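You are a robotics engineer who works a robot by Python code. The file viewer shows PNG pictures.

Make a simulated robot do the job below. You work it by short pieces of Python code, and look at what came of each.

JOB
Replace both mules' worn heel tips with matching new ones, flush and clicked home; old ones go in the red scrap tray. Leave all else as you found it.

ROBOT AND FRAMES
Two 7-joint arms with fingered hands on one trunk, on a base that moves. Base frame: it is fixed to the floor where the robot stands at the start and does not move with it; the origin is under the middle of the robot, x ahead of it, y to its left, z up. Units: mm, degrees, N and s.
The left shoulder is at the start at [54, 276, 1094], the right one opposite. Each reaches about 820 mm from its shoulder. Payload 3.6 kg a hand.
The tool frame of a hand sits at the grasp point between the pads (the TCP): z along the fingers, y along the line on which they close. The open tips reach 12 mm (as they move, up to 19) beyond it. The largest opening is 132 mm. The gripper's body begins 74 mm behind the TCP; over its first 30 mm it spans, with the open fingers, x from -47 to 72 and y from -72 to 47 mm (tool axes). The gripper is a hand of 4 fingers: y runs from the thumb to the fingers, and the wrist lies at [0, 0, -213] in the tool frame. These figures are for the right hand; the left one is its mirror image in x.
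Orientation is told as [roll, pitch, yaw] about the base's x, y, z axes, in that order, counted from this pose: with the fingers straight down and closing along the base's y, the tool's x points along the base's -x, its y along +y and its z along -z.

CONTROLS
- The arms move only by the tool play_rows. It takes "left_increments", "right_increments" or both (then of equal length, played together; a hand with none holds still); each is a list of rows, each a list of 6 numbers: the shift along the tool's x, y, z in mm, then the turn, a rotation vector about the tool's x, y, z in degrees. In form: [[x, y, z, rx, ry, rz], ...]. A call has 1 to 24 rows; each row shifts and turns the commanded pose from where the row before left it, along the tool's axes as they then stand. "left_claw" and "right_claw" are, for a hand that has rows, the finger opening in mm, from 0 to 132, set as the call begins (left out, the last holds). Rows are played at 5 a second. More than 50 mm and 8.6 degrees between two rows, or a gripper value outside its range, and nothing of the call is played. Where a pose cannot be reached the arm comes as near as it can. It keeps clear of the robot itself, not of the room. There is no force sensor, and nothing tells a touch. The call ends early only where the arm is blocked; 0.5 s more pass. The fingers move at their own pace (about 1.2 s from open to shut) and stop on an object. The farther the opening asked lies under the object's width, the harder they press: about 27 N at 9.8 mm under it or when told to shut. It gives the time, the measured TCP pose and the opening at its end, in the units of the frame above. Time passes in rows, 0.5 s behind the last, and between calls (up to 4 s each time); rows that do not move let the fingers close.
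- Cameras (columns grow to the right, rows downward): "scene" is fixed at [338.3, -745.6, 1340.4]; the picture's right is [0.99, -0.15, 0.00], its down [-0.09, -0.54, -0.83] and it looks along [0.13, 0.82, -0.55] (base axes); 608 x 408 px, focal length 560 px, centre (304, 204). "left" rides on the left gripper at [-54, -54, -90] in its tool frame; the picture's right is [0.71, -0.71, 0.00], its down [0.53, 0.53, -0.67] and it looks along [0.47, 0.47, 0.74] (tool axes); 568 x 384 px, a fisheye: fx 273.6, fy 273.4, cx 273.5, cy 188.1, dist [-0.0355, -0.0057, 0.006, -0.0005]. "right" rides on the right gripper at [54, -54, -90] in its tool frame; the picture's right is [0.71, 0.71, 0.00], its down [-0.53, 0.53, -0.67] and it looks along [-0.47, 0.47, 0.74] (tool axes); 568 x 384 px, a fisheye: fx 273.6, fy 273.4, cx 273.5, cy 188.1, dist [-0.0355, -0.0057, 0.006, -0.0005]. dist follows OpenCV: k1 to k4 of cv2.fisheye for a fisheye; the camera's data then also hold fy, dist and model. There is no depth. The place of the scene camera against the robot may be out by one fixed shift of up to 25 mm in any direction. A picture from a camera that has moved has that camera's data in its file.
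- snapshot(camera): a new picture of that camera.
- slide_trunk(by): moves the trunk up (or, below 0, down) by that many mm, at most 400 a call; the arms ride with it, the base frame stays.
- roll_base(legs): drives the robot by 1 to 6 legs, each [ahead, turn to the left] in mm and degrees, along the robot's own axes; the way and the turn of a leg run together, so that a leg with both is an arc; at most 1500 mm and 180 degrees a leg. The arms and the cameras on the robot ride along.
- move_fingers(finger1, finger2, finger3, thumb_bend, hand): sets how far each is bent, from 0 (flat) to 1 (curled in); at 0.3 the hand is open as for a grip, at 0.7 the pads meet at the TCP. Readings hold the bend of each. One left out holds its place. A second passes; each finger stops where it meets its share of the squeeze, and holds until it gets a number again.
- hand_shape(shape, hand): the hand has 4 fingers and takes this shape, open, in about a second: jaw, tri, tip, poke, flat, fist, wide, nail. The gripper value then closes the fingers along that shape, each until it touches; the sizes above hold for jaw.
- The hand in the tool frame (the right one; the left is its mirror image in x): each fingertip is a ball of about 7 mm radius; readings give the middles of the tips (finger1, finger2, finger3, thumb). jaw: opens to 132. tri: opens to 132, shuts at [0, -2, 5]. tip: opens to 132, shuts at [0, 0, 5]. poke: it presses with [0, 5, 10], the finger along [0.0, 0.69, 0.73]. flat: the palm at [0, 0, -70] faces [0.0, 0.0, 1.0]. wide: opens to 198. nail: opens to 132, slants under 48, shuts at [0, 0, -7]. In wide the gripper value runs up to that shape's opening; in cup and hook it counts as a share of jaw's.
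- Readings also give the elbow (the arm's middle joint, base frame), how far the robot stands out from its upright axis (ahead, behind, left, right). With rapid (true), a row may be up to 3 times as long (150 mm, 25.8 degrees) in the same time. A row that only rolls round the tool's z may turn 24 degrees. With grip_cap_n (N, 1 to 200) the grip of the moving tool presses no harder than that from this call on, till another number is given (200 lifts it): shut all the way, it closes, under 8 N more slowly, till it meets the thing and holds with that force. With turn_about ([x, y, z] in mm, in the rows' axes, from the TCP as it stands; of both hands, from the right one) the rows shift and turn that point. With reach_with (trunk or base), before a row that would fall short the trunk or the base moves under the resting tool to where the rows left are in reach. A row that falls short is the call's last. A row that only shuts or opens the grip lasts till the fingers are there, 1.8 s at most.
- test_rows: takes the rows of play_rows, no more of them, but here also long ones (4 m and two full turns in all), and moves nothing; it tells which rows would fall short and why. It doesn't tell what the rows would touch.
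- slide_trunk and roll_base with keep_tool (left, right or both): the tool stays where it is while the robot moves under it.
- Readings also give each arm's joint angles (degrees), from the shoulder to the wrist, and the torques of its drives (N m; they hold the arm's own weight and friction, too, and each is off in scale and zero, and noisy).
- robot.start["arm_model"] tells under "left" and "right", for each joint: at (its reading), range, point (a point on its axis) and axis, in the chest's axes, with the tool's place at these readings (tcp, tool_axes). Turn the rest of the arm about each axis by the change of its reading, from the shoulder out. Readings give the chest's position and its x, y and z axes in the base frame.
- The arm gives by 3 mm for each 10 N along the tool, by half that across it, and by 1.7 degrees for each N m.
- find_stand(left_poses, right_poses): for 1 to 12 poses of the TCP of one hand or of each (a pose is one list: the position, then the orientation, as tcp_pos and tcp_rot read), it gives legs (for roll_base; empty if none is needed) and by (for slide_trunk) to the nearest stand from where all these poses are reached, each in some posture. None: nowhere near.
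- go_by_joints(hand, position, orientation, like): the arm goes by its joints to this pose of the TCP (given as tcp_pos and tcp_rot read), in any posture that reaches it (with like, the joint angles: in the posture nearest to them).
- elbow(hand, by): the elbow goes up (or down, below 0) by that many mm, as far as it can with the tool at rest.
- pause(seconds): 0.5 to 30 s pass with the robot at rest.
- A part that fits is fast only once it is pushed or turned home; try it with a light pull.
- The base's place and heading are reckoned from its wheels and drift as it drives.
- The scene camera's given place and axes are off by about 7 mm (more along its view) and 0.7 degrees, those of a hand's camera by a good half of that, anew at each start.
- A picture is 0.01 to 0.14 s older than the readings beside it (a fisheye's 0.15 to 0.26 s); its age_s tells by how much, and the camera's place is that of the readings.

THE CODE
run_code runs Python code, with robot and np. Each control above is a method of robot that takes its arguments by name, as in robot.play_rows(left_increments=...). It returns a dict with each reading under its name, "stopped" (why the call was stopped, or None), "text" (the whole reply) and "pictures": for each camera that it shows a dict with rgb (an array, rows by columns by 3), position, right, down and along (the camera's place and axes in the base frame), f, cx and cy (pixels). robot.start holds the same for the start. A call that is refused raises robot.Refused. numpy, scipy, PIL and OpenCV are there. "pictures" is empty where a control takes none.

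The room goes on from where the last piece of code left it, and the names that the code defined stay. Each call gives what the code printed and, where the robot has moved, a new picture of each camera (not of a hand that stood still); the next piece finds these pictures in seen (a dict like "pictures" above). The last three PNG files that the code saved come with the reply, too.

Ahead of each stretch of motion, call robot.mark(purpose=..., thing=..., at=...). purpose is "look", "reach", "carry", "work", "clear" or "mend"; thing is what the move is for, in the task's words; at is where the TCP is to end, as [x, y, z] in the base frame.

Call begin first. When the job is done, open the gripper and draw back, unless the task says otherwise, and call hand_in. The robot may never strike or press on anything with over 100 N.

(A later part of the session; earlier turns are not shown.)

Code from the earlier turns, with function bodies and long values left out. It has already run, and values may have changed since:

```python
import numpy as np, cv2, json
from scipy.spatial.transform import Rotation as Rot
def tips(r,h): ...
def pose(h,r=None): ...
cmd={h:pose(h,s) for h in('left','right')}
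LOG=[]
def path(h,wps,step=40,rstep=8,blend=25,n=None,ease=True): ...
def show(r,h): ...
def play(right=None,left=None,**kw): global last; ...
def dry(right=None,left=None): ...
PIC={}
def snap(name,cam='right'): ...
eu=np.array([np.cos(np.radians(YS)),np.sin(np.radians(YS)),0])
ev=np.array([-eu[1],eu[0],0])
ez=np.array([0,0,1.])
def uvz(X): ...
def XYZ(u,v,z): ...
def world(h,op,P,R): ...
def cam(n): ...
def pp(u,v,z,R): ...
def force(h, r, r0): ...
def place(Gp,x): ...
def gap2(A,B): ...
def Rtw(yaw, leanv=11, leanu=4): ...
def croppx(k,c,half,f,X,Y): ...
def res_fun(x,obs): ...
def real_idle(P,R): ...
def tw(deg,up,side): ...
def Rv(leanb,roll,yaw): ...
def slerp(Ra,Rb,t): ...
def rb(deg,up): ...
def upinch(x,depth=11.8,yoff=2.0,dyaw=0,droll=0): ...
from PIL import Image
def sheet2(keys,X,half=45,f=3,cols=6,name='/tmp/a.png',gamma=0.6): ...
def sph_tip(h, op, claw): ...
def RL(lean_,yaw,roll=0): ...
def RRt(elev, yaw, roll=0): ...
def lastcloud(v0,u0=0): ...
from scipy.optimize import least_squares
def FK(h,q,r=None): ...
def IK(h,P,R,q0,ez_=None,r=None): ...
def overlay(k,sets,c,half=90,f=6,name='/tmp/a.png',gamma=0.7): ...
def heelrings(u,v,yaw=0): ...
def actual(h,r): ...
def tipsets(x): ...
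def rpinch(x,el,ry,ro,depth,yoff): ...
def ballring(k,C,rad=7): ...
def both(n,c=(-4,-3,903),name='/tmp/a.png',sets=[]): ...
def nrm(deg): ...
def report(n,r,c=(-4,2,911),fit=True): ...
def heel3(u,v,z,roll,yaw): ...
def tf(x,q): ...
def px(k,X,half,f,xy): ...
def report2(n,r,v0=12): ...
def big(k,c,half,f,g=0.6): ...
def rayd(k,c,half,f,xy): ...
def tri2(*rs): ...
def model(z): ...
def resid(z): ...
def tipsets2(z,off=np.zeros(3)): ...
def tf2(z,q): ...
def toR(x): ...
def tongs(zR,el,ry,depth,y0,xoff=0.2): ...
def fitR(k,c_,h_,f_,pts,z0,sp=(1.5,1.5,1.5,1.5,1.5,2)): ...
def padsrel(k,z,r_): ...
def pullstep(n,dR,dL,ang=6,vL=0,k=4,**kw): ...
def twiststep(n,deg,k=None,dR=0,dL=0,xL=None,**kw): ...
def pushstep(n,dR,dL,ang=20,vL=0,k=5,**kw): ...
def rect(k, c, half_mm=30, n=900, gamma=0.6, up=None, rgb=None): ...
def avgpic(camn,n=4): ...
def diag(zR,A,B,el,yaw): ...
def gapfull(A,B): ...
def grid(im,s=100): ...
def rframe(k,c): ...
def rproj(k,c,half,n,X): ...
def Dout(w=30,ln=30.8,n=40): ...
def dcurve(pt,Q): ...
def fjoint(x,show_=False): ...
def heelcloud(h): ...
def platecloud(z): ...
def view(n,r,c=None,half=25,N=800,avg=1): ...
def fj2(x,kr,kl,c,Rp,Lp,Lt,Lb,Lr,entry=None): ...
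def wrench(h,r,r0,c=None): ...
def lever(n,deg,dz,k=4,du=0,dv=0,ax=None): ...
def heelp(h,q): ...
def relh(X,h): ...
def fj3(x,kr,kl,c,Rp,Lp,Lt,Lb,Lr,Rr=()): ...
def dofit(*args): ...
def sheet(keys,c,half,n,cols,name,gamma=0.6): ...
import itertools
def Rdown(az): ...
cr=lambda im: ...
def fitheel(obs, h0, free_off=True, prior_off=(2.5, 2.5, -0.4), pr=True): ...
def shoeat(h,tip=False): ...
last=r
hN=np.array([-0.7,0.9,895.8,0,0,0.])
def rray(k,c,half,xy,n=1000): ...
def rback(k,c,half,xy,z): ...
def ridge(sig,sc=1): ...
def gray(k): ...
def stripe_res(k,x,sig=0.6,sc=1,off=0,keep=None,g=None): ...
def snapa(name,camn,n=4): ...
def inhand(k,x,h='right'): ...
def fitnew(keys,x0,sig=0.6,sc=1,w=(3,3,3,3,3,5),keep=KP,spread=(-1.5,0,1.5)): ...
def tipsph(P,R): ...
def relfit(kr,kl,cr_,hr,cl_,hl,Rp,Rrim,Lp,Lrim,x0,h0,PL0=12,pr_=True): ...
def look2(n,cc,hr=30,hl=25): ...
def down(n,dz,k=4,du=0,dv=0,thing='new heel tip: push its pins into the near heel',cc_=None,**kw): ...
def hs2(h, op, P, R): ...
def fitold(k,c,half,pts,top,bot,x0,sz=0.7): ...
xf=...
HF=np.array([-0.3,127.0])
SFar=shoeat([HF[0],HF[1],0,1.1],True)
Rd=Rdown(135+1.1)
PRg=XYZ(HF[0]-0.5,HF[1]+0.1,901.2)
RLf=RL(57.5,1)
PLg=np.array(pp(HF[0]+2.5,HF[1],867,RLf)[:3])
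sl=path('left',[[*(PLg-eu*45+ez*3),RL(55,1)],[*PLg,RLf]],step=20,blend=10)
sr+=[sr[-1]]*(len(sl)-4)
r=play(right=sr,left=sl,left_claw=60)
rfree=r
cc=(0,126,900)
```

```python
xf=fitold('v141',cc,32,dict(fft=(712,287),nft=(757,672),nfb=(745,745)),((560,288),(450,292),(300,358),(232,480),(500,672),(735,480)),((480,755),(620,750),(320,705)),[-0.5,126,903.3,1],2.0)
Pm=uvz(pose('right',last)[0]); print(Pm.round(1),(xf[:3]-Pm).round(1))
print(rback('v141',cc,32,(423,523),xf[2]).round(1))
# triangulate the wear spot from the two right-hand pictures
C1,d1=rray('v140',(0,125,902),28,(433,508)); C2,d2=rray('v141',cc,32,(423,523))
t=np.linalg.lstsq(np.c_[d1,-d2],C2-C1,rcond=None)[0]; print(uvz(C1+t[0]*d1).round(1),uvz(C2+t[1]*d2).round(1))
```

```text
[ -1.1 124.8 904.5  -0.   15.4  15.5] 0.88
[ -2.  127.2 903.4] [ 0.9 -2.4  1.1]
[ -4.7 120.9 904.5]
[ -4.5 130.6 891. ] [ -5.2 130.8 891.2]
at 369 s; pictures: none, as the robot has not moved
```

```python
Pc,Rc=cmd['right']; PLc,RLc=cmd['left']
Pn=Pc+0.9*eu-1.9*ev+0.7*ez; Rn=Rdown(135+0.4)
PLn=PLc+0.6*ev; RLn=RL(56.5,1)
sr=[(Pn,Rn)]*3; sl=[(PLn,RLn)]*3
print(dry(right=sr,left=sl), dry(left=[(PLn-ez*d,RLn) for d in (5,10,16)]))
robot.mark(purpose='reach',thing='worn heel tip of the far mule: grip it and hold the heel',at=Pn.round(1).tolist())
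r=play(right=sr,left=sl,right_claw=10,left_claw=24,grip_cap_n=200)
r=robot.move_fingers(finger1=0.0,finger3=0.08,hand='left'); last=r; LOG.append(r); show(r,['right','left'])
print(np.round([uvz(t) for t in tips(r,'right')],1),np.round([uvz(t) for t in tips(r,'left')],1),force('right',r,rfree),force('left',r,rfree))
snapa('v142','right',3); Image.fromarray(grid(rect('v142',cc,32,1000,0.55,rgb=PIC['v142']['avg']))).save('/tmp/a.png')
```

```text
True True
t 370.4 stopped None
right pos [544.0, -14.6, 904.5] rot [-0.2, -0.2, 21.5] open 32.9 cmd [544.3 -15.  901.9]
  tips [[23.3, 0.2, 5.7], [-0.6, 21.0, 4.4], [-20.8, 0.0, 3.8], [0.4, -21.0, 4.0]] bend [0.6, 0.62, 0.62, 0.6]
  q [93.1, 17.1, -65.4, 57.5, -94.9, 95.8, 126.7] tq [11.53, 5.65, 4.25, -0.32, 0.18, 0.25, -0.06] elbow [365.2, -243.1, 1090.0]
left pos [539.9, -13.6, 870.8] rot [0.5, -56.5, -23.3] open 39.8 cmd [543.3 -12.  869.7]
  tips [[-91.2, 0.2, -4.3], [0.2, 23.4, 3.5], [91.0, 0.8, -4.7], [-0.5, -23.2, 4.0]] bend [0.1, 0.61, 0.11, 0.58]
  q [69.0, 28.8, -68.7, 107.4, -162.1, 72.6, -17.6] tq [11.54, 3.19, 5.44, 0.94, -0.97, 0.24, 0.05] elbow [343.1, 342.7, 980.2]
t 371.7 stopped None
right pos [544.5, -14.5, 904.5] rot [-0.1, -0.3, 21.4] open 32.4 cmd [544.3 -15.  901.9]
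  tips [[23.3, 0.2, 5.7], [-0.6, 21.0, 4.4], [-20.0, 0.0, 3.3], [0.4, -21.0, 4.0]] bend [0.6, 0.62, 0.63, 0.6]
  q [93.1, 17.1, -65.4, 57.4, -94.9, 95.7, 126.7] tq [11.38, 5.89, 4.13, -0.04, 0.45, 0.38, -0.03] elbow [365.2, -243.1, 1090.0]
left pos [540.1, -13.8, 870.7] rot [0.5, -56.5, -23.2] open 86.8 cmd [543.3 -12.  869.7]
  tips [[-97.5, 0.5, -10.5], [0.2, 23.4, 3.5], [94.4, 0.5, -7.9], [-0.5, -23.2, 4.0]] bend [0.0, 0.61, 0.08, 0.58]
  q [69.0, 28.7, -68.7, 107.3, -162.1, 72.6, -17.6] tq [10.94, 3.2, 5.55, 0.26, -0.96, 0.08, 0.0] elbow [343.1, 342.7, 980.2]
[[-16.4 109.3 898.7]
 [-14.4 140.9 900.1]
 [ 14.1 139.9 901.3]
 [ 14.8 110.7 900.5]] [[ 40.8 125.6 957.8]
 [ -1.9 148.  868.7]
 [-62.9 124.2 796.3]
 [ -0.1 101.4 868.8]] [-2.1 -2.1  1.3] [ 3.8  1.6 -1.4]
at 372 s; pictures: scene, right, left, a.png
```

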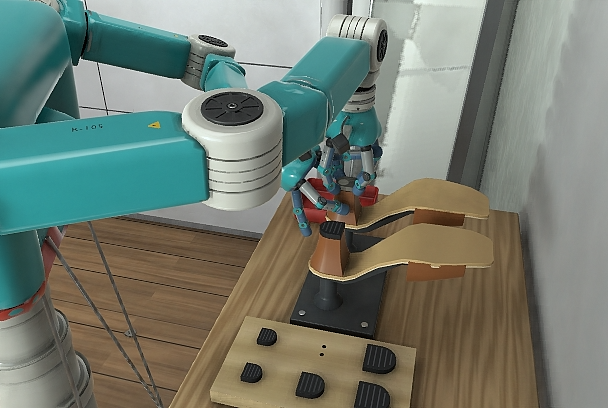

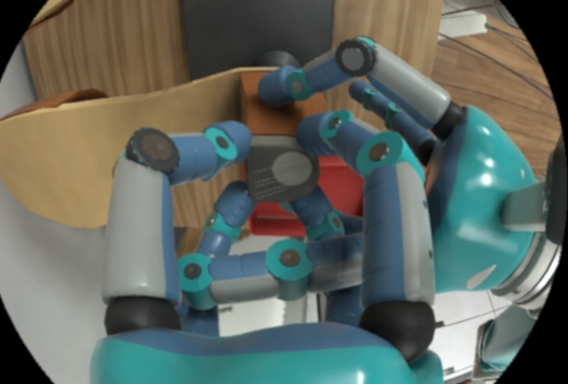

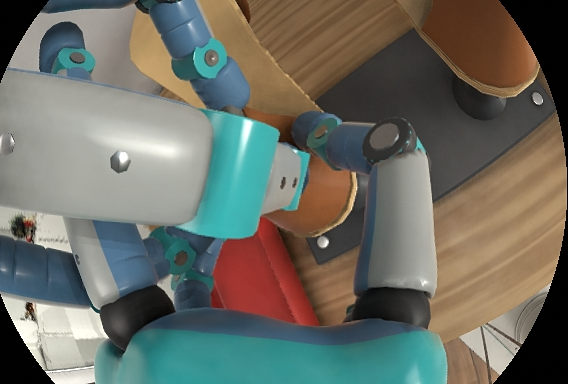

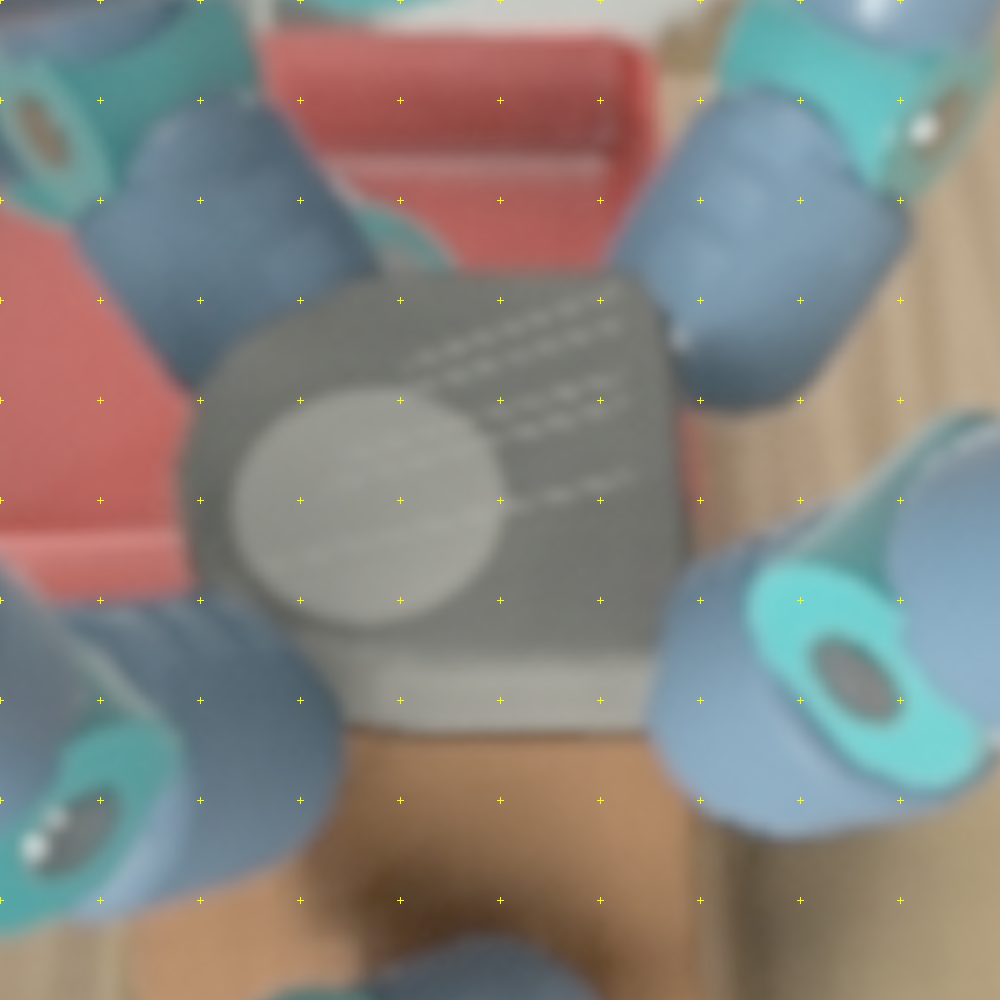

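```python
rgrip=last
def pull(n,dR,dL,k=8,du=0,dv=0):
    Pc,Rc=cmd['right']; PLc,RLc=cmd['left']
    ts=np.cumsum([.6]+[1]*(k-2)+[.6]); ts/=ts[-1]
    robot.mark(purpose='work',thing='worn heel tip of the far mule: pull it straight out',at=(Pc+ez*dR).round(1).tolist())
    r=play(right=[(Pc+(ez*dR+eu*du+ev*dv)*t,Rc) for t in ts],left=[(PLc-ez*dL*min(1,t*1.3),RLc) for t in ts])
    print(np.round([uvz(t) for t in tips(r,'right')],1).tolist(),np.round([uvz(t) for t in tips(r,'left')[[1,3]]],1).tolist())
    print('FR',force('right',r,rfree),'FL',force('left',r,rfree),'errR',(uvz(pose('right',r)[0])-uvz(cmd['right'][0])).round(1),'errL',(uvz(pose('left',r)[0])-uvz(cmd['left'][0])).round(1))
    snapa('v%s'%n,'right',3); Image.fromarray(grid(rect('v%s'%n,(-3,126,905),32,1000,0.55,rgb=PIC['v%s'%n]['avg']))).save('/tmp/a.png'); return r
r=pull(143,16,13)
```

```text
t 374.5 stopped None
right pos [545.0, -14.6, 918.8] rot [-0.2, -0.3, 21.4] open 29.3 cmd [544.3 -15.  917.9]
  tips [[25.8, 0.6, 6.2], [0.6, 19.9, 3.6], [-9.2, 0.9, 0.0], [0.4, -8.9, -2.1]] bend [0.58, 0.63, 0.71, 0.64]
  q [94.5, 17.4, -64.8, 56.8, -94.1, 97.1, 126.4] tq [11.5, 5.56, 4.05, -0.34, -0.07, -0.05, -0.03] elbow [364.4, -240.7, 1103.0]
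left pos [539.9, -15.3, 869.3] rot [0.2, -57.8, -23.3] open 87.5 cmd [543.3 -12.  856.7]
  tips [[-97.5, 0.5, -10.5], [-0.5, 23.1, 4.0], [94.4, 0.5, -7.9], [-0.5, -23.2, 4.0]] bend [0.0, 0.61, 0.08, 0.58]
  q [68.3, 28.5, -69.0, 106.9, -164.0, 71.5, -17.2] tq [2.81, 3.12, -2.81, -2.81, 3.72, 1.07, 0.0] elbow [335.8, 344.7, 975.0]
[[-17.9, 107.9, 912.5], [-14.0, 139.4, 915.1], [6.4, 133.0, 918.8], [6.6, 119.3, 920.9]] [[-0.5, 146.3, 867.6], [0.2, 100.0, 867.5]]
FR [-0.1  0.   0.3] FL [  2.    0.7 -23.1] errR [0.5 0.6 0.9] errL [-1.8 -4.4 12.6]
at 375 s; pictures: scene, right, a.png
```

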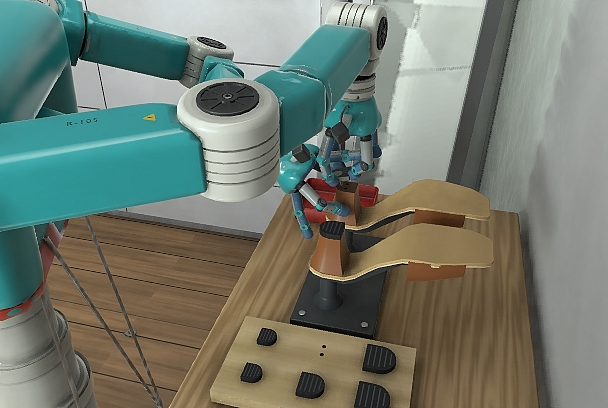

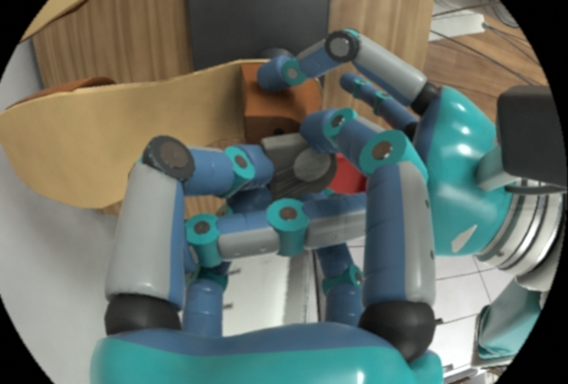

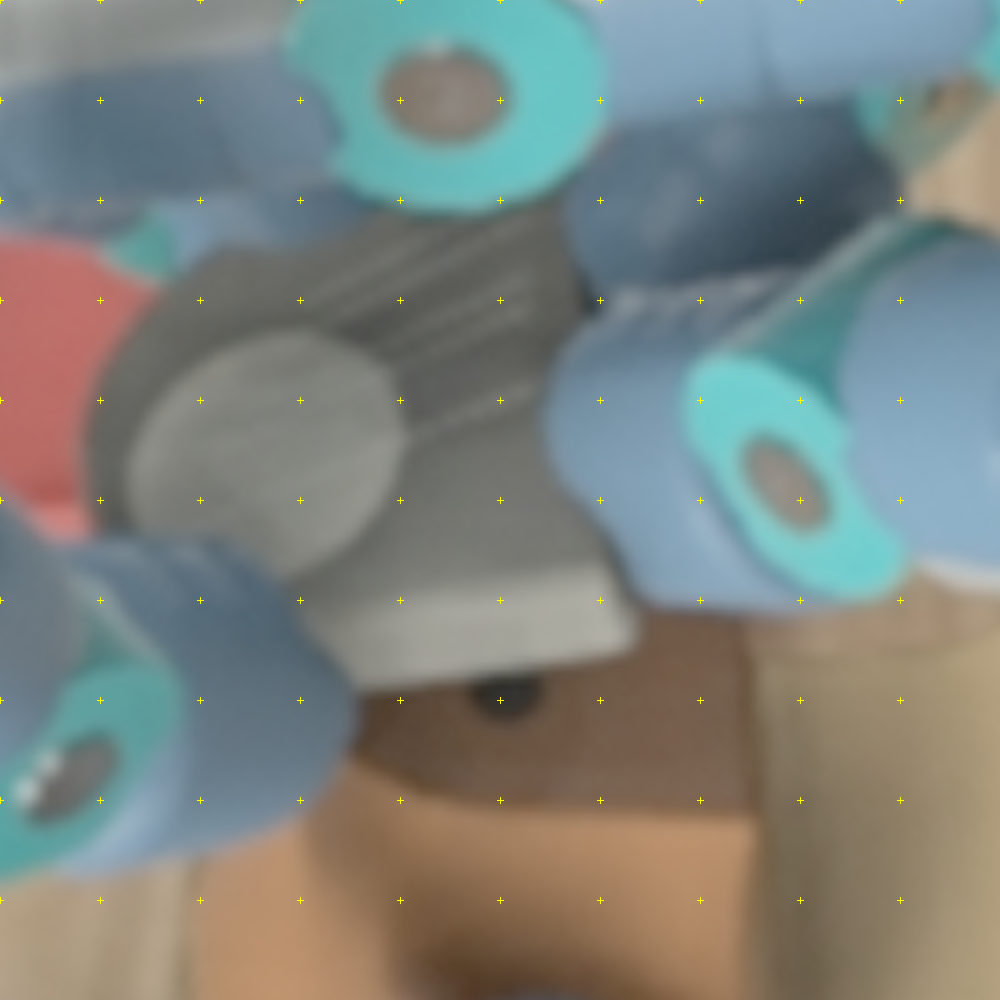

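```python
def armsph(h,q):
    P,R,J=FK(h,q); S=[]
    for a,b,r_ in ((J[2],J[3],55),(J[3],J[5],48),(J[5],J[6],45)):
        for t in np.linspace(0,1,9): S.append([*(a+(b-a)*t),r_])
    return np.array(S)
def Rtilt(az,tilt,taz):
    d=eu*np.cos(np.radians(taz))+ev*np.sin(np.radians(taz))
    return Rot.from_rotvec(np.cross(ez,d)*np.radians(tilt)).as_matrix()@Rdown(az)
def rollz(R,a): return R@Rot.from_euler('z',a,degrees=True).as_matrix()
def Lpix(Pl,Rl,X):
    c=Pl+Rl@np.array([-54,-54,-90.]); d=(X-c)@Rl; x,y,z=d@np.array([.707,-.707,0]),d@np.array([.53,.53,-.67]),d@np.array([.47,.47,.74]); th=np.arctan2(np.hypot(x,y),z); rr=273*th*(1-.0355*th**2)/np.hypot(x,y)
    e=uvz(c)-uvz(X); return (round(273+rr*x),round(188+rr*y)),'dist',round(np.linalg.norm(e)),'az',round(np.degrees(np.arctan2(e[1],e[0]))%360),'el',round(np.degrees(np.arcsin(e[2]/np.linalg.norm(e))))
SFar=shoeat([-4,126,0,1],False); qR=last['right_joint angles']; qL=last['left_joint angles']
Ls={}
for nm,(u,v,z,le,ya,ro) in dict(a=(-110,100,875,48,8,45),b=(-115,90,865,48,10,45),c=(-120,110,870,48,0,30),d=(-110,80,860,48,15,45)).items():
    Rl=rollz(RL(le,ya),ro); Pl=XYZ(u,v,z); q,e,el=IK('left',Pl,Rl,qL,980)
    Ls[nm]=np.vstack([world('left',[70]*4,Pl,Rl),armsph('left',q)]); print(nm,q,e,Lpix(Pl,Rl,XYZ(-4,126,900)))
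for (u,v,tilt,taz,az) in ((-35,250,15,260,225),(-35,245,18,270,215),(-45,245,18,250,200),(-50,245,20,230,180),(-55,245,20,240,180),(-60,240,22,220,150),(-30,245,20,280,225)):
    R=Rtilt(az,tilt,taz); P=XYZ(u,v,790); q,e,el=IK('right',P,R,qR)
    Wr=np.vstack([world('right',[50]*4,P,R),armsph('right',q)])
    print((u,v,tilt,taz,az),q,e,'mule',gap2(Wr,SFar)[0],{k:gap2(Wr,L)[0] for k,L in Ls.items()})
```

```text
a [  69.9   26.6  -70.   124.6 -155.8   97.4  -50.7] 0.0 ((143, 134), 'dist', 199, 'az', 214, 'el', 10)
b [  71.    24.3  -73.1  123.7 -156.8   99.4  -46.4] 0.0 ((130, 143), 'dist', 206, 'az', 217, 'el', 7)
c [  67.4   33.1  -69.8  128.9 -155.1   89.1  -41.9] 0.0 ((126, 107), 'dist', 197, 'az', 208, 'el', 13)
d [  72.5   19.8  -74.5  119.5 -157.   103.1  -41.7] 0.0 ((125, 147), 'dist', 205, 'az', 222, 'el', 6)
(-35, 250, 15, 260, 225) [ 89.3  -6.8 -69.7  26.  -98.3  68.2  27.7] 0.0 mule 39.4 {'a': 20.4, 'b': 27.4, 'c': 24.7, 'd': 25.3}
(-35, 245, 18, 270, 215) [ 86.3  -1.3 -68.6  35.5 -98.3  66.8  40.1] 0.0 mule 26.0 {'a': 24.4, 'b': 33.7, 'c': 26.4, 'd': 35.7}
(-45, 245, 18, 250, 200) [  86.8    0.8  -73.6   45.2 -103.9   65.9   65.9] 0.0 mule 16.8 {'a': 19.6, 'b': 28.3, 'c': 19.6, 'd': 27.5}
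(-50, 245, 20, 230, 180) [  88.1    0.4  -77.4   49.8 -110.1   66.8   94. ] 0.0 mule -3.4 {'a': 4.3, 'b': 14.0, 'c': 11.0, 'd': 15.3}
(-55, 245, 20, 240, 180) [  86.7    2.   -75.8   52.1 -109.1   65.7   93.4] 0.0 mule -6.6 {'a': 8.1, 'b': 16.8, 'c': 9.0, 'd': 16.4}
(-60, 240, 22, 220, 150) [  87.3    0.6  -77.5   55.2 -116.6   70.1  129.9] 0.0 mule 19.0 {'a': -8.0, 'b': 1.7, 'c': -3.4, 'd': 3.2}
(-30, 245, 20, 280, 225) [ 85.9  -2.2 -65.4  30.5 -95.5  66.9  24.2] 0.0 mule 22.4 {'a': 25.4, 'b': 34.4, 'c': 30.6, 'd': 36.1}
at 375 s; pictures: none, as the robot has not moved
```

```python
Rt=Rtilt(210,17,262); Pt=XYZ(-40,248,790)
Pc,Rc=cmd['right']
way=[[*(Pc+ez*22),Rc],[*XYZ(-15,185,935),slerp(Rc,Rt,.45)],[*XYZ(-38,243,865),Rt],[*Pt,Rt]]
srT=path('right',way,step=26,rstep=7.5,blend=16); print(len(srT))
WR=[];q=qR
for P_,R_ in srT[::2]+[srT[-1],(XYZ(-4,126,905),Rdown(180)),(XYZ(-4,126,935),Rdown(180)),(XYZ(0,60,940),Rdown(180))]:
    q=IK('right',P_,R_,q)[0]; WR.append(np.vstack([world('right',[45]*4,P_,R_),armsph('right',q)]))
print([gap2(w,SFar)[0] for w in WR]); WR=np.vstack(WR)
cands=[]
for u,v,z,le,ya,ro in itertools.product((-150,-135),(60,80,100),(865,885),(46,52),(-5,5,15),(0,15,30)):
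    Rl=rollz(RL(le,ya),ro); Pl=XYZ(u,v,z); px_=Lpix(Pl,Rl,XYZ(-4,126,900))
    if not(px_[0][0]>150 and px_[0][1]>38 and 203<px_[4]<235 and px_[6]>11): continue
    q,e,el=IK('left',Pl,Rl,qL,980)
    g=gap2(np.vstack([world('left',[178,72,178,72],Pl,Rl),armsph('left',q)]),WR)[0]
    cands.append((g,(u,v,z,le,ya,ro),px_,q[4],q[5],q[3]))
for c_ in sorted(cands,reverse=True)[:14]: print(c_)
```

```text
15
[23.7, 27.8, 25.8, 26.9, 25.4, 31.5, 29.1, 27.7, 27.7, 8.3, 29.3, 36.9]
(1.3, (-135, 60, 885, 52, -5, 30), ((151, 160), 'dist', 244, 'az', 214, 'el', 13), np.float64(-159.5), np.float64(92.1), np.float64(131.4))
(-2.4, (-135, 100, 885, 52, 15, 30), ((151, 61), 'dist', 210, 'az', 214, 'el', 15), np.float64(-160.4), np.float64(108.7), np.float64(128.8))
(-9.3, (-135, 80, 885, 52, 15, 15), ((151, 52), 'dist', 213, 'az', 217, 'el', 19), np.float64(-160.3), np.float64(110.4), np.float64(126.7))
(-11.2, (-135, 100, 885, 52, 5, 15), ((151, 60), 'dist', 210, 'az', 209, 'el', 20), np.float64(-160.3), np.float64(98.8), np.float64(132.3))
at 375 s; pictures: none, as the robot has not moved
```

```python
cands=[]
for u,v,z,le,ya,ro in itertools.product((-155,-140,-125),(50,70,90),(850,865,880),(48,53),(-10,0,10),(10,25,40)):
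    Rl=rollz(RL(le,ya),ro); Pl=XYZ(u,v,z); px_=Lpix(Pl,Rl,XYZ(-4,126,900))
    if not(px_[0][0]>138+max(0,px_[0][1]-130)*.2 and 38<px_[0][1]<175 and 203<px_[4]<235 and px_[6]>9): continue
    q,e,el=IK('left',Pl,Rl,qL,980)
    if q[4]<-161: continue
    Wl=np.vstack([world('left',[178,72,178,72],Pl,Rl),armsph('left',q)])
    g=gap2(Wl,WR)
    cands.append((g[:2],(u,v,z,le,ya,ro),px_,float(q[4]),float(q[5]),float(q[3]),round((Wl[:,2]-Wl[:,3]).min())))
for c_ in sorted(cands,reverse=True)[:12]: print(c_)
```

```text
((18.8, 9), (-140, 90, 880, 48, -10, 40), ((148, 164), 'dist', 238, 'az', 205, 'el', 11), -152.3, 84.7, 133.5, 822)
((14.7, 9), (-140, 70, 880, 48, 0, 40), ((144, 157), 'dist', 243, 'az', 214, 'el', 11), -155.3, 97.2, 130.6, 822)
((14.4, 9), (-140, 90, 880, 48, 0, 40), ((140, 137), 'dist', 232, 'az', 209, 'el', 11), -155.0, 95.3, 132.2, 822)
((13.3, 9), (-125, 90, 880, 53, -10, 40), ((164, 165), 'dist', 228, 'az', 206, 'el', 10), -159.0, 80.5, 132.2, 818)
((13.3, 8), (-125, 90, 880, 48, -10, 40), ((154, 170), 'dist', 224, 'az', 207, 'el', 12), -151.5, 83.0, 130.4, 822)
((12.2, 7), (-125, 70, 880, 48, 0, 40), ((150, 165), 'dist', 230, 'az', 216, 'el', 11), -155.0, 95.1, 127.6, 822)
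((11.4, 6), (-125, 70, 880, 48, 10, 40), ((142, 138), 'dist', 225, 'az', 220, 'el', 12), -155.9, 104.4, 124.5, 822)
((10.8, 4), (-125, 50, 880, 48, 10, 40), ((145, 156), 'dist', 239, 'az', 224, 'el', 11), -156.0, 105.8, 122.3, 822)
((10.4, 8), (-125, 90, 880, 48, 0, 40), ((146, 145), 'dist', 220, 'az', 211, 'el', 12), -154.5, 93.3, 129.1, 822)
((8.1, 7), (-125, 90, 880, 48, 10, 40), ((140, 118), 'dist', 213, 'az', 216, 'el', 12), -155.8, 102.9, 126.4, 822)
((3.4, 12), (-140, 90, 880, 53, -10, 25), ((141, 132), 'dist', 232, 'az', 205, 'el', 14), -159.9, 82.5, 135.2, 807)
((2.5, 9), (-125, 70, 880, 53, -10, 25), ((146, 162), 'dist', 229, 'az', 212, 'el', 14), -159.6, 82.9, 131.0, 807)
at 375 s; pictures: none, as the robot has not moved
```

```python
PLc,RLc=cmd['left']; PLu=PLc+ez*12.5-ev*1.0
robot.mark(purpose='clear',thing='heel of the far mule',at=PLu.round(1).tolist())
r=play(left=[(PLc+(PLu-PLc)*t,RLc) for t in (.4,.8,1)])
RLo=rollz(RL(49,3),40); PLo=XYZ(-132,75,880)
sl=[cmd['left']]+path('left',[[*XYZ(-45,127,872),RL(54.5,1)],[*XYZ(-118,126,877),RL(51,1)],[*PLo,RLo]],step=24,rstep=7.8,blend=12)
Wr=actual('right',r); TS=np.array([[*XYZ(u_,v_,z_),3] for u_,z_ in ((5,925),(-10,920),(-24,914)) for v_ in (114,126,138)])
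for b in sl:
    Wl=world('left',[178,66,178,66],b[0]+ez*1-eu*2-ev*2,b[1]); print(uvz(b[0]).round(),gap2(Wl,Wr)[:3],gap2(Wl,SFar)[0],gap2(Wl,TS)[0])
print(dry(left=sl))
```

```text
t 375.6 stopped None
left pos [541.9, -14.2, 869.8] rot [0.3, -56.6, -23.1] open 87.1 cmd [542.9 -12.9 869.2]
  tips [[-97.5, 0.5, -10.5], [-0.5, 23.1, 4.0], [94.4, 0.5, -7.9], [-0.5, -23.2, 4.0]] bend [0.0, 0.61, 0.08, 0.58]
  q [69.0, 28.6, -68.6, 107.0, -162.2, 72.3, -17.7] tq [10.44, 3.04, 4.85, 0.65, -0.46, 0.17, -0.06] elbow [340.4, 343.9, 977.7]
[ -2. 126. 869.] (0.9, 8, 53) 11.7 12.3
[-14. 127. 870.] (2.7, 11, 52) 13.2 15.4
[-37. 127. 872.] (6.4, 14, 53) 24.6 19.2
[-61. 127. 873.] (9.2, 11, 22) 42.0 24.0
[-84. 126. 875.] (11.7, 14, 22) 53.4 32.3
[-108.  126.  876.] (21.7, 14, 21) 62.4 42.1
[-120.  120.  877.] (20.2, 14, 4) 69.6 49.2
[-122.  110.  878.] (17.0, 14, 4) 76.2 55.3
[-125.  100.  878.] (28.0, 14, 4) 87.0 67.8
[-128.   90.  879.] (46.2, 14, 4) 88.7 83.9
[-131.   80.  880.] (66.8, 14, 4) 89.7 83.0
[-132.   75.  880.] (77.4, 14, 4) 90.9 83.0
True
at 376 s; pictures: scene
```

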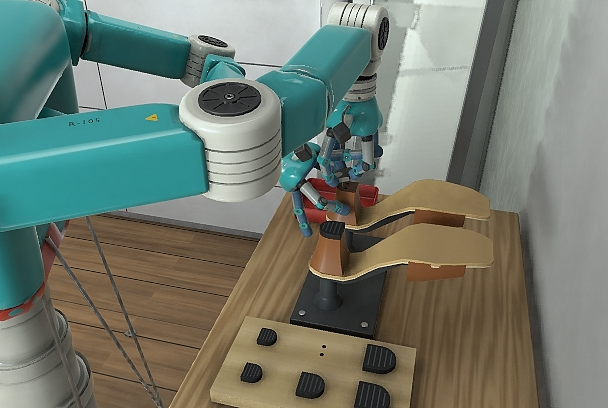

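```python
r=robot.move_fingers(finger2=0.5,thumb_bend=0.5,hand='left'); last=r; LOG.append(r)
sl=path('left',[[*XYZ(-45,128.5,873),RL(54.5,1)],[*XYZ(-118,127,877),RL(51,1)],[*PLo,RLo]],step=24,rstep=7.8,blend=12)
robot.mark(purpose='clear',thing='heel of the far mule',at=PLo.round(1).tolist())
r=play(left=sl); show(r,['right'])
cc=(-4,126,905); look2(144,cc,32,32)
```

```text
t 379.6 stopped None
left pos [401.7, -6.8, 879.4] rot [36.6, -35.3, -72.9] open 94.2 cmd [403.2  -7.1 880. ]
  tips [[-99.7, 0.4, -13.0], [0.5, 40.0, 5.0], [94.4, 0.5, -7.9], [-0.8, -39.4, 5.2]] bend [0.0, 0.5, 0.08, 0.5]
  q [81.6, 27.5, -80.0, 129.8, -151.2, 94.5, -34.1] tq [10.33, 1.83, 5.46, 0.67, -0.65, -0.01, 0.06] elbow [360.9, 315.4, 1034.5]
t 379.6 stopped None
right pos [545.8, -15.0, 919.1] rot [-0.2, -0.2, 21.4] open 30.7 cmd [544.3 -15.  917.9]
  tips [[28.5, -0.2, 6.3], [0.1, 18.0, 3.2], [-11.1, 0.7, 2.1], [0.2, -6.8, -2.7]] bend [0.56, 0.64, 0.69, 0.64]
  q [94.7, 17.4, -64.7, 56.8, -94.0, 97.2, 126.3] tq [11.36, 5.93, 4.27, -0.2, -0.06, -0.07, -0.02] elbow [364.3, -240.2, 1098.8]
at 380 s; pictures: scene, left, a.png, b.png
```

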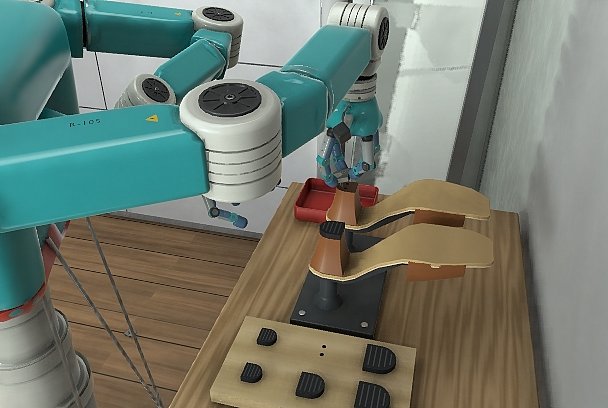

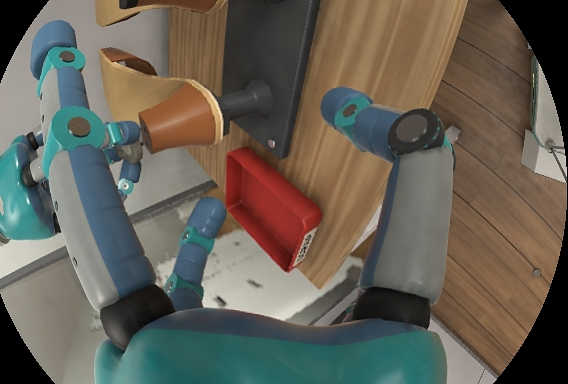

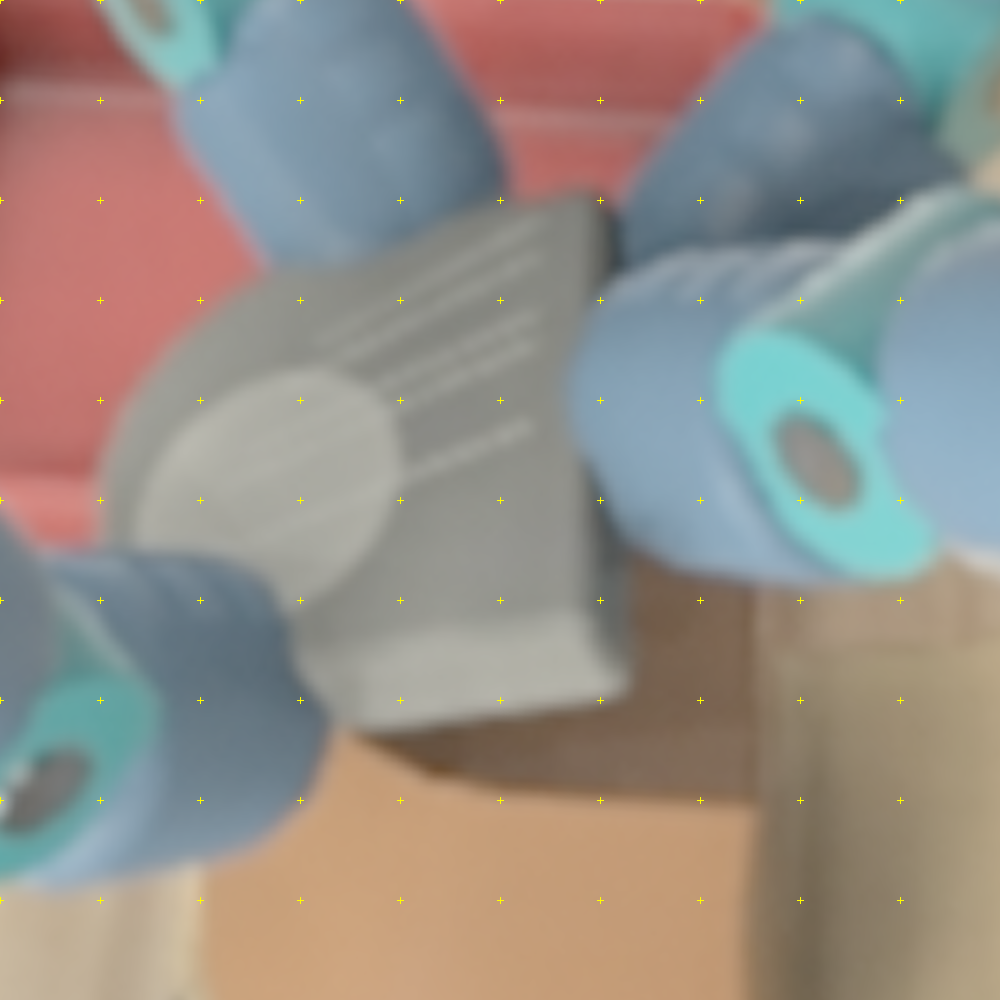

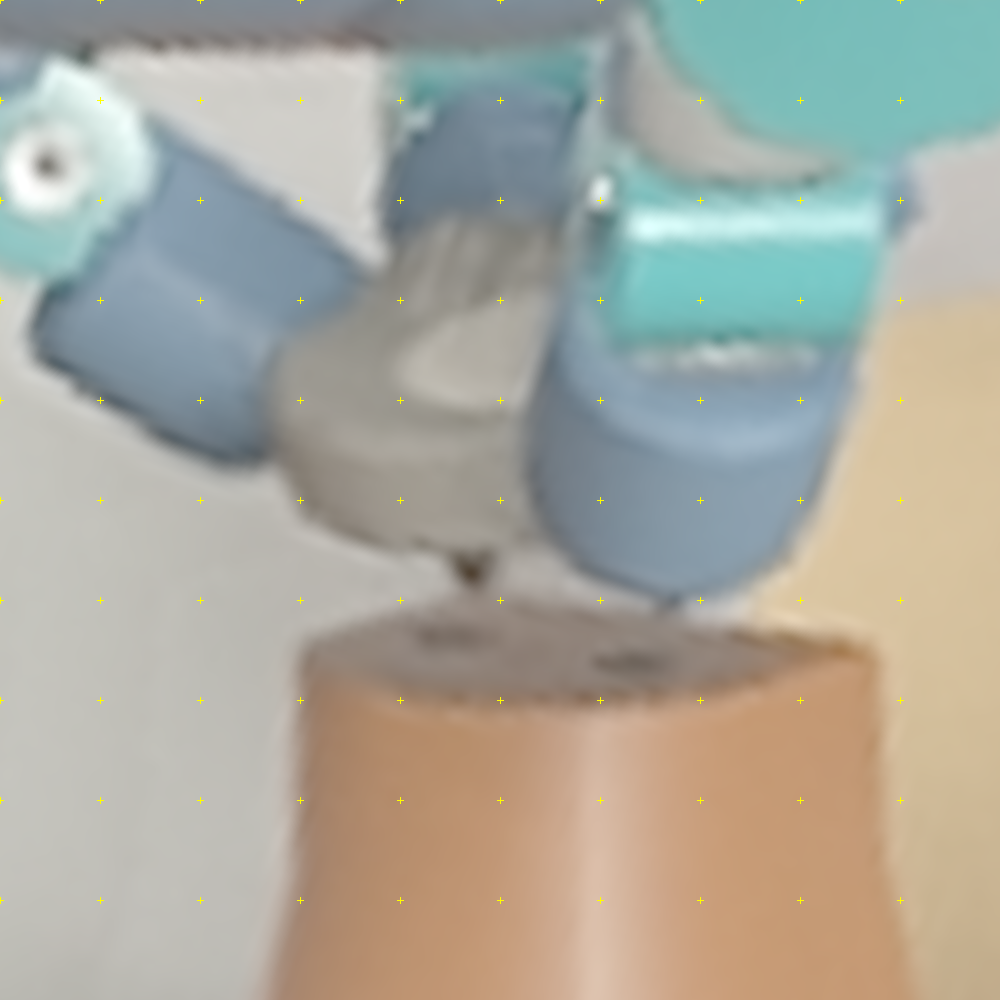

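```python
Pc,Rc=cmd['right']
Rt=Rtilt(210,17,262); Pt=XYZ(-38,250,789)
srT=path('right',[[*(Pc+ez*18),Rc],[*XYZ(-15,187,930),slerp(Rc,Rt,.45)],[*XYZ(-36,245,865),Rt],[*Pt,Rt]],step=26,rstep=8,blend=16)
Wl=np.vstack([actual('left',last),armsph('left',last['left_joint angles'])]); q=last['right_joint angles']; G_=[]
for P_,R_ in srT:
    q=IK('right',P_,R_,q)[0]; W_=np.vstack([world('right',[45]*4,P_,R_),armsph('right',q)]); G_.append((gap2(W_,Wl)[0],gap2(W_,SFar)[0]))
print(len(srT),np.min(G_,0)); ok=dry(right=srT); print(ok)
if ok and np.min(G_)>6:
    robot.mark(purpose='carry',thing='worn heel tip of the far mule, to the red scrap tray',at=Pt.round(1).tolist())
    r=play(right=srT,grip_cap_n=12)
    print(np.round([uvz(t) for t in tips(r,'right')],1))
    look2(145,(-40,250,778),60,80)
```

```text
15 [12.5 21.4]
True
t 383.8 stopped None
right pos [560.5, 114.5, 789.1] rot [-10.8, -13.4, 97.4] open 30.3 cmd [560.3 114.5 789. ]
  tips [[28.4, 0.0, 6.9], [1.3, 19.9, 4.4], [-10.0, 0.3, 0.4], [0.3, -11.9, -0.2]] bend [0.56, 0.63, 0.71, 0.63]
  q [87.7, -2.1, -70.0, 36.4, -100.0, 67.2, 48.0] tq [10.93, 4.49, 3.04, -0.07, -0.04, -0.18, -0.03] elbow [336.7, -154.2, 1030.9]
[[-23.1 228.5 775.9]
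 [-54.1 240.8 781. ]
 [-43.1 258.3 791. ]
 [-27.4 255.4 791.4]]
at 384 s; pictures: scene, right, a.png, b.png
```

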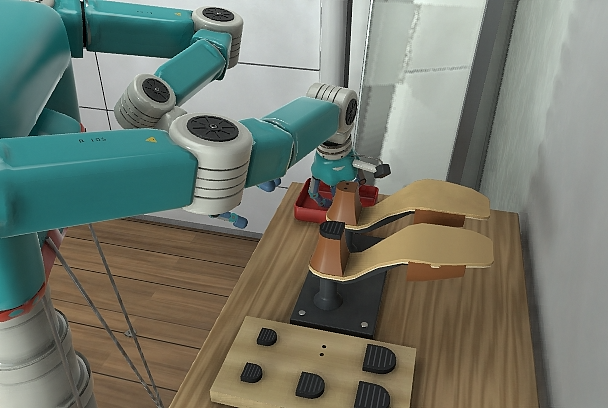

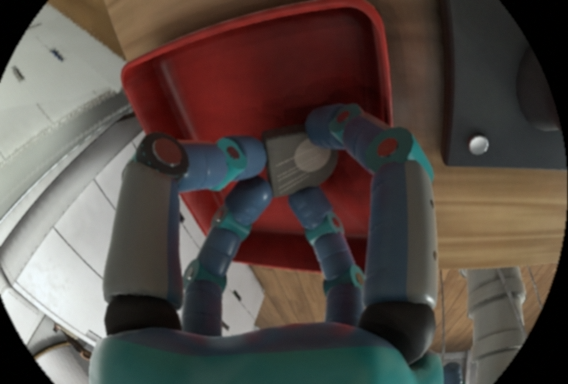

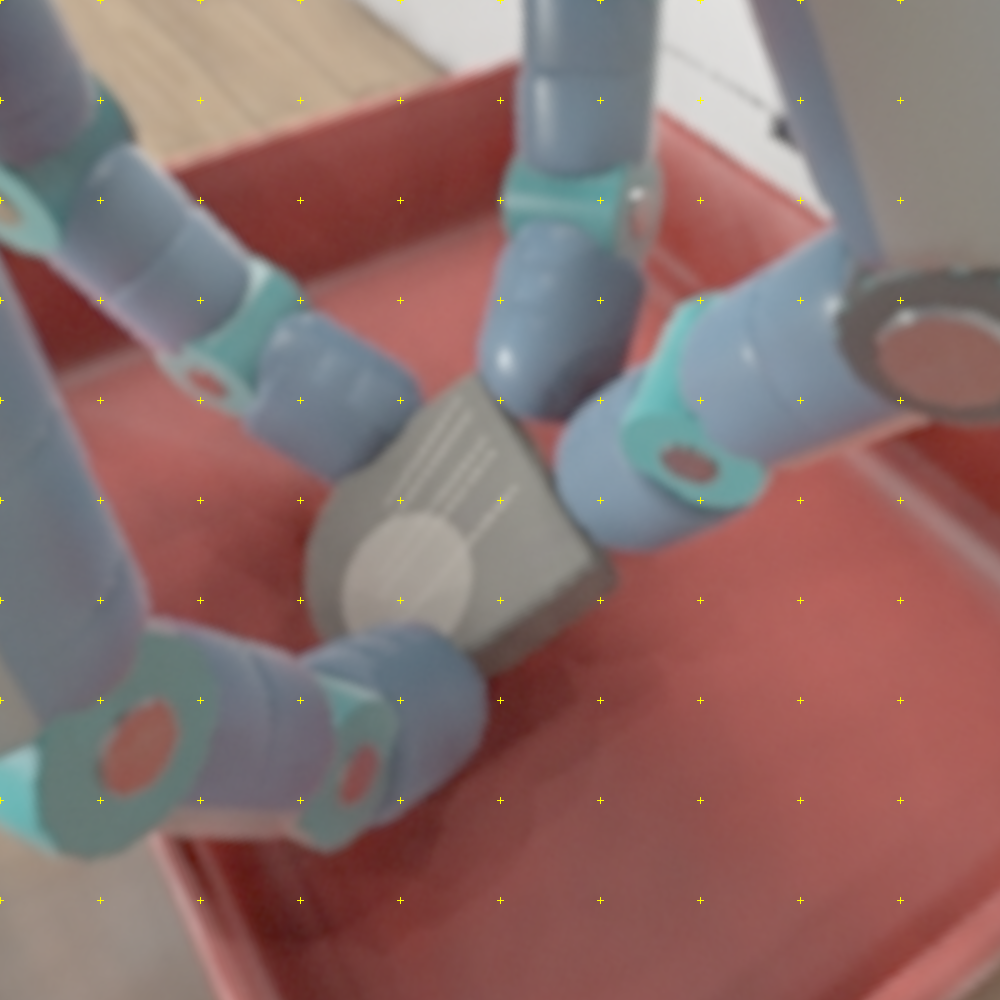

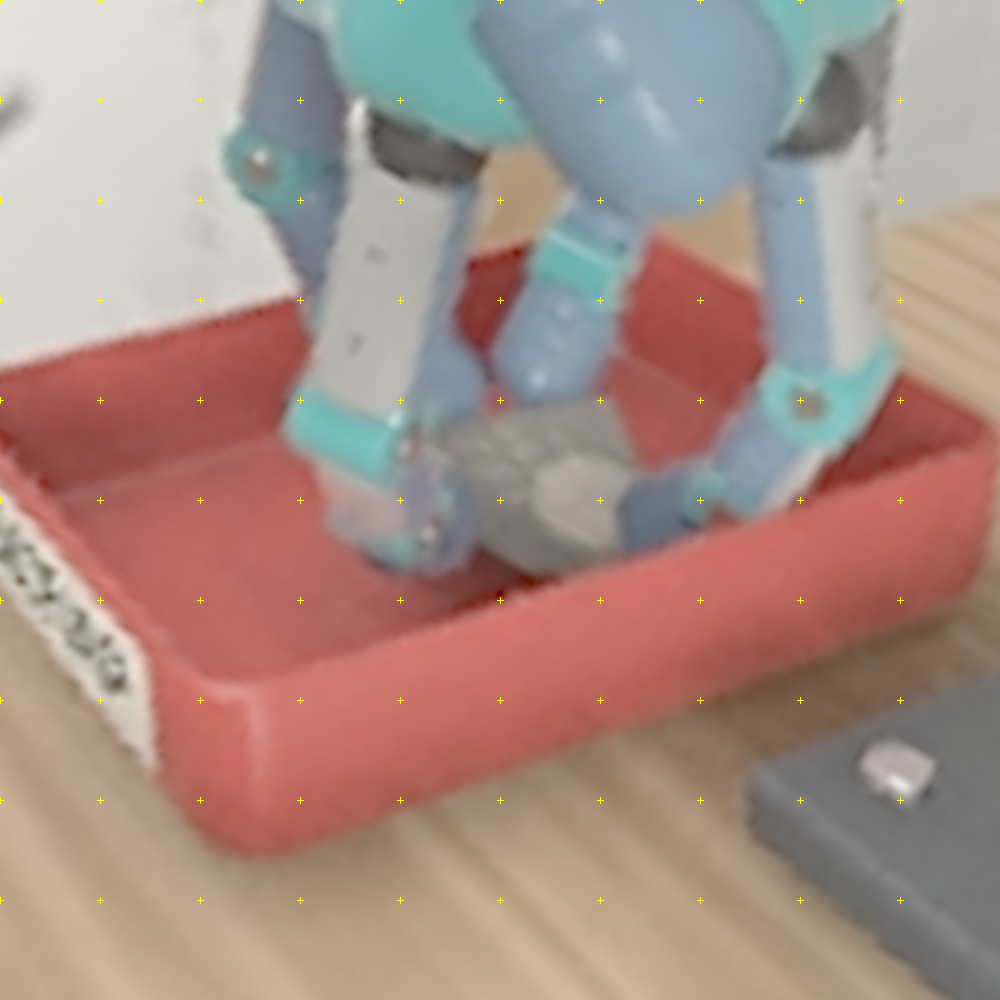

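```python
Pc,Rc=cmd['right']
robot.mark(purpose='clear',thing='worn heel tip, let go in the red scrap tray',at=Pc.round(1).tolist())
r=play(right=[(Pc-ez*2,Rc),(Pc-ez*2,Rc)],right_claw=48)
snap('v146','right'); Image.fromarray(cam('v146')['rgb']).resize((1136,768),Image.LANCZOS).save('/tmp/a.png')
M2=np.array([15.3,-167.8])
way=[[*XYZ(-35,243,870),Rtilt(222,15,262)],[*XYZ(-12,185,938),Rtilt(250,8,262)],[*XYZ(5,60,942),Rdown(292)],[*XYZ(12,-70,938),Rdown(335)],[*XYZ(M2[0],M2[1],872),Rdown(360)],[*XYZ(M2[0],M2[1],815),Rdown(360)]]
srM=path('right',way,step=40,rstep=8.2,blend=24)
q=last['right_joint angles']; G_=[]; SNt=shoeat(hN,True)
for P_,R_ in srM:
    q=IK('right',P_,R_,q)[0]; W_=np.vstack([world('right',[48]*4,P_,R_),armsph('right',q)]); G_.append((gap2(W_,Wl)[0],gap2(W_,SFar)[0],gap2(W_,SNt)[0]))
print(len(srM),np.min(G_,0),q); ok=dry(right=srM); print(ok)
```

```text
t 384.7 stopped None
right pos [560.2, 113.4, 787.1] rot [-10.8, -13.3, 97.4] open 44.0 cmd [560.3 114.5 787. ]
  tips [[33.8, -0.3, 6.6], [-0.8, 27.8, 5.0], [-19.0, 0.6, 1.7], [-0.2, -21.5, 2.9]] bend [0.53, 0.58, 0.64, 0.58]
  q [87.4, -1.9, -70.1, 36.7, -100.1, 67.1, 48.1] tq [10.72, 4.48, 3.03, 0.23, -0.1, -0.27, -0.02] elbow [335.5, -157.6, 1029.4]
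22 [26.4 26.1 24.5] [ 66.   66.8 -64.9 110.5 -95.9  84.7 -98.8]
True
at 385 s; pictures: scene, right, a.png
```

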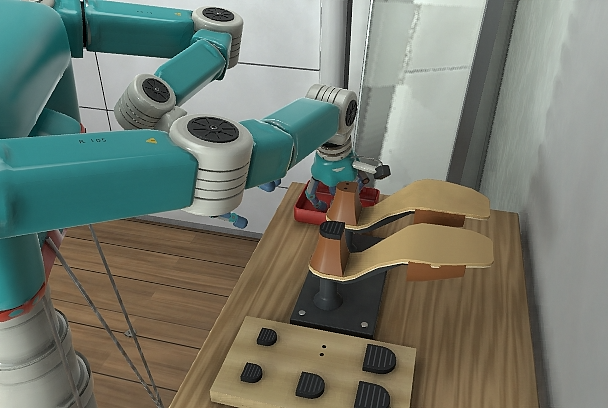

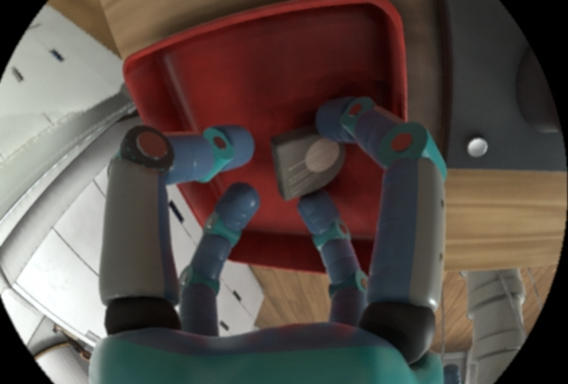

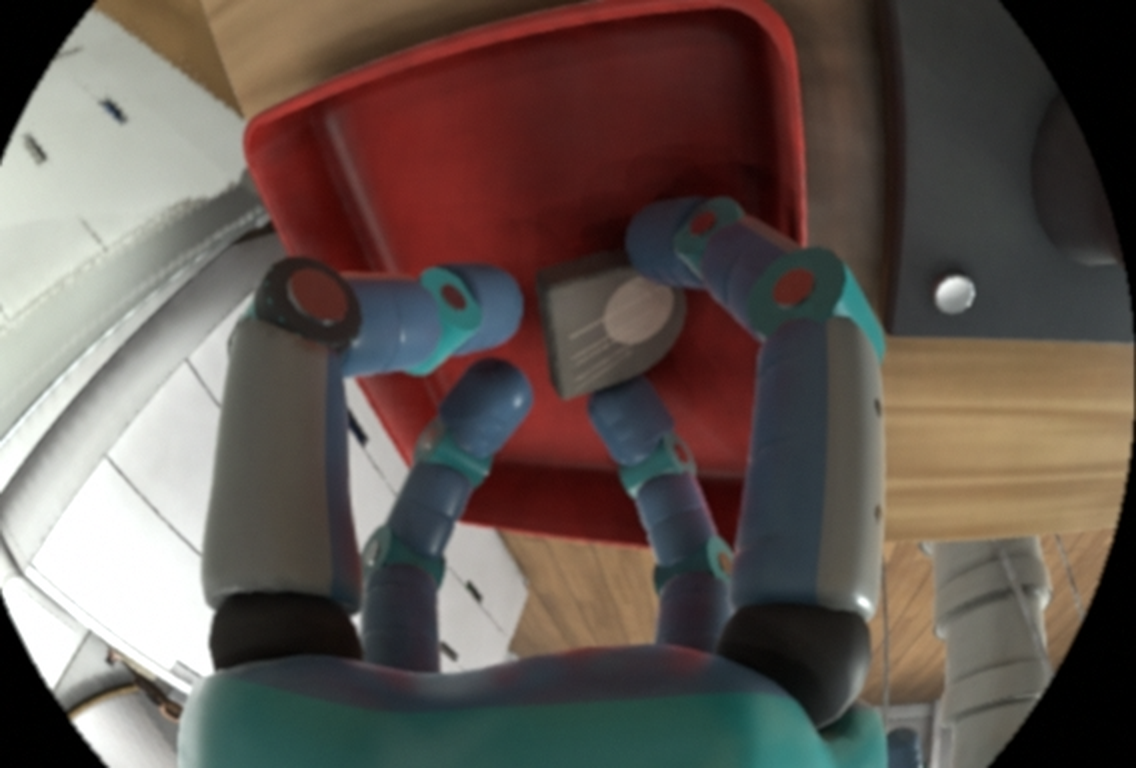

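```python
way[0]=[*XYZ(-37,252,868),Rtilt(220,15,262)]
srM=path('right',way,step=40,rstep=8.2,blend=24); assert dry(right=srM)
robot.mark(purpose='reach',thing='new medium heel tip for the far mule',at=srM[-1][0].round(1).tolist())
r=play(right=srM)
snapa('v147','right',4); snapa('L147','left',3)
C9=(M2[0],M2[1],790)
x,e=fitnew(['v147'],[M2[0],M2[1],790.5,0,0,180],keep=None); print(x.round(1),e,uvz(pose('right',r)[0]).round(1))
Image.fromarray(grid(rect('v147',C9,30,1000,0.45,rgb=PIC['v147']['avg']))).save('/tmp/a.png')
Image.fromarray(grid(rect('L147',(-4,126,896),25,1000,0.5,rgb=PIC['L147']['avg']))).save('/tmp/b.png')
```

```text
t 389.7 stopped None
right pos [439.0, -289.8, 817.0] rot [0.3, 0.2, -114.2] open 47.9 cmd [ 439.  -288.8  815. ]
  tips [[31.1, 0.2, 4.8], [0.6, 31.0, 5.5], [-29.9, 0.0, 5.5], [-0.4, -30.2, 4.2]] bend [0.55, 0.55, 0.56, 0.55]
  q [65.1, 67.1, -62.9, 111.0, -96.0, 85.9, -98.9] tq [8.35, 6.82, 4.91, -0.38, -0.05, -0.08, -0.03] elbow [256.4, -512.8, 1054.6]
[  17.5 -169.3  786.9    0.4   -3.1  180.9] 0.101 [  15.7 -168.7  817. ]
at 390 s; pictures: scene, right, a.png, b.png
```

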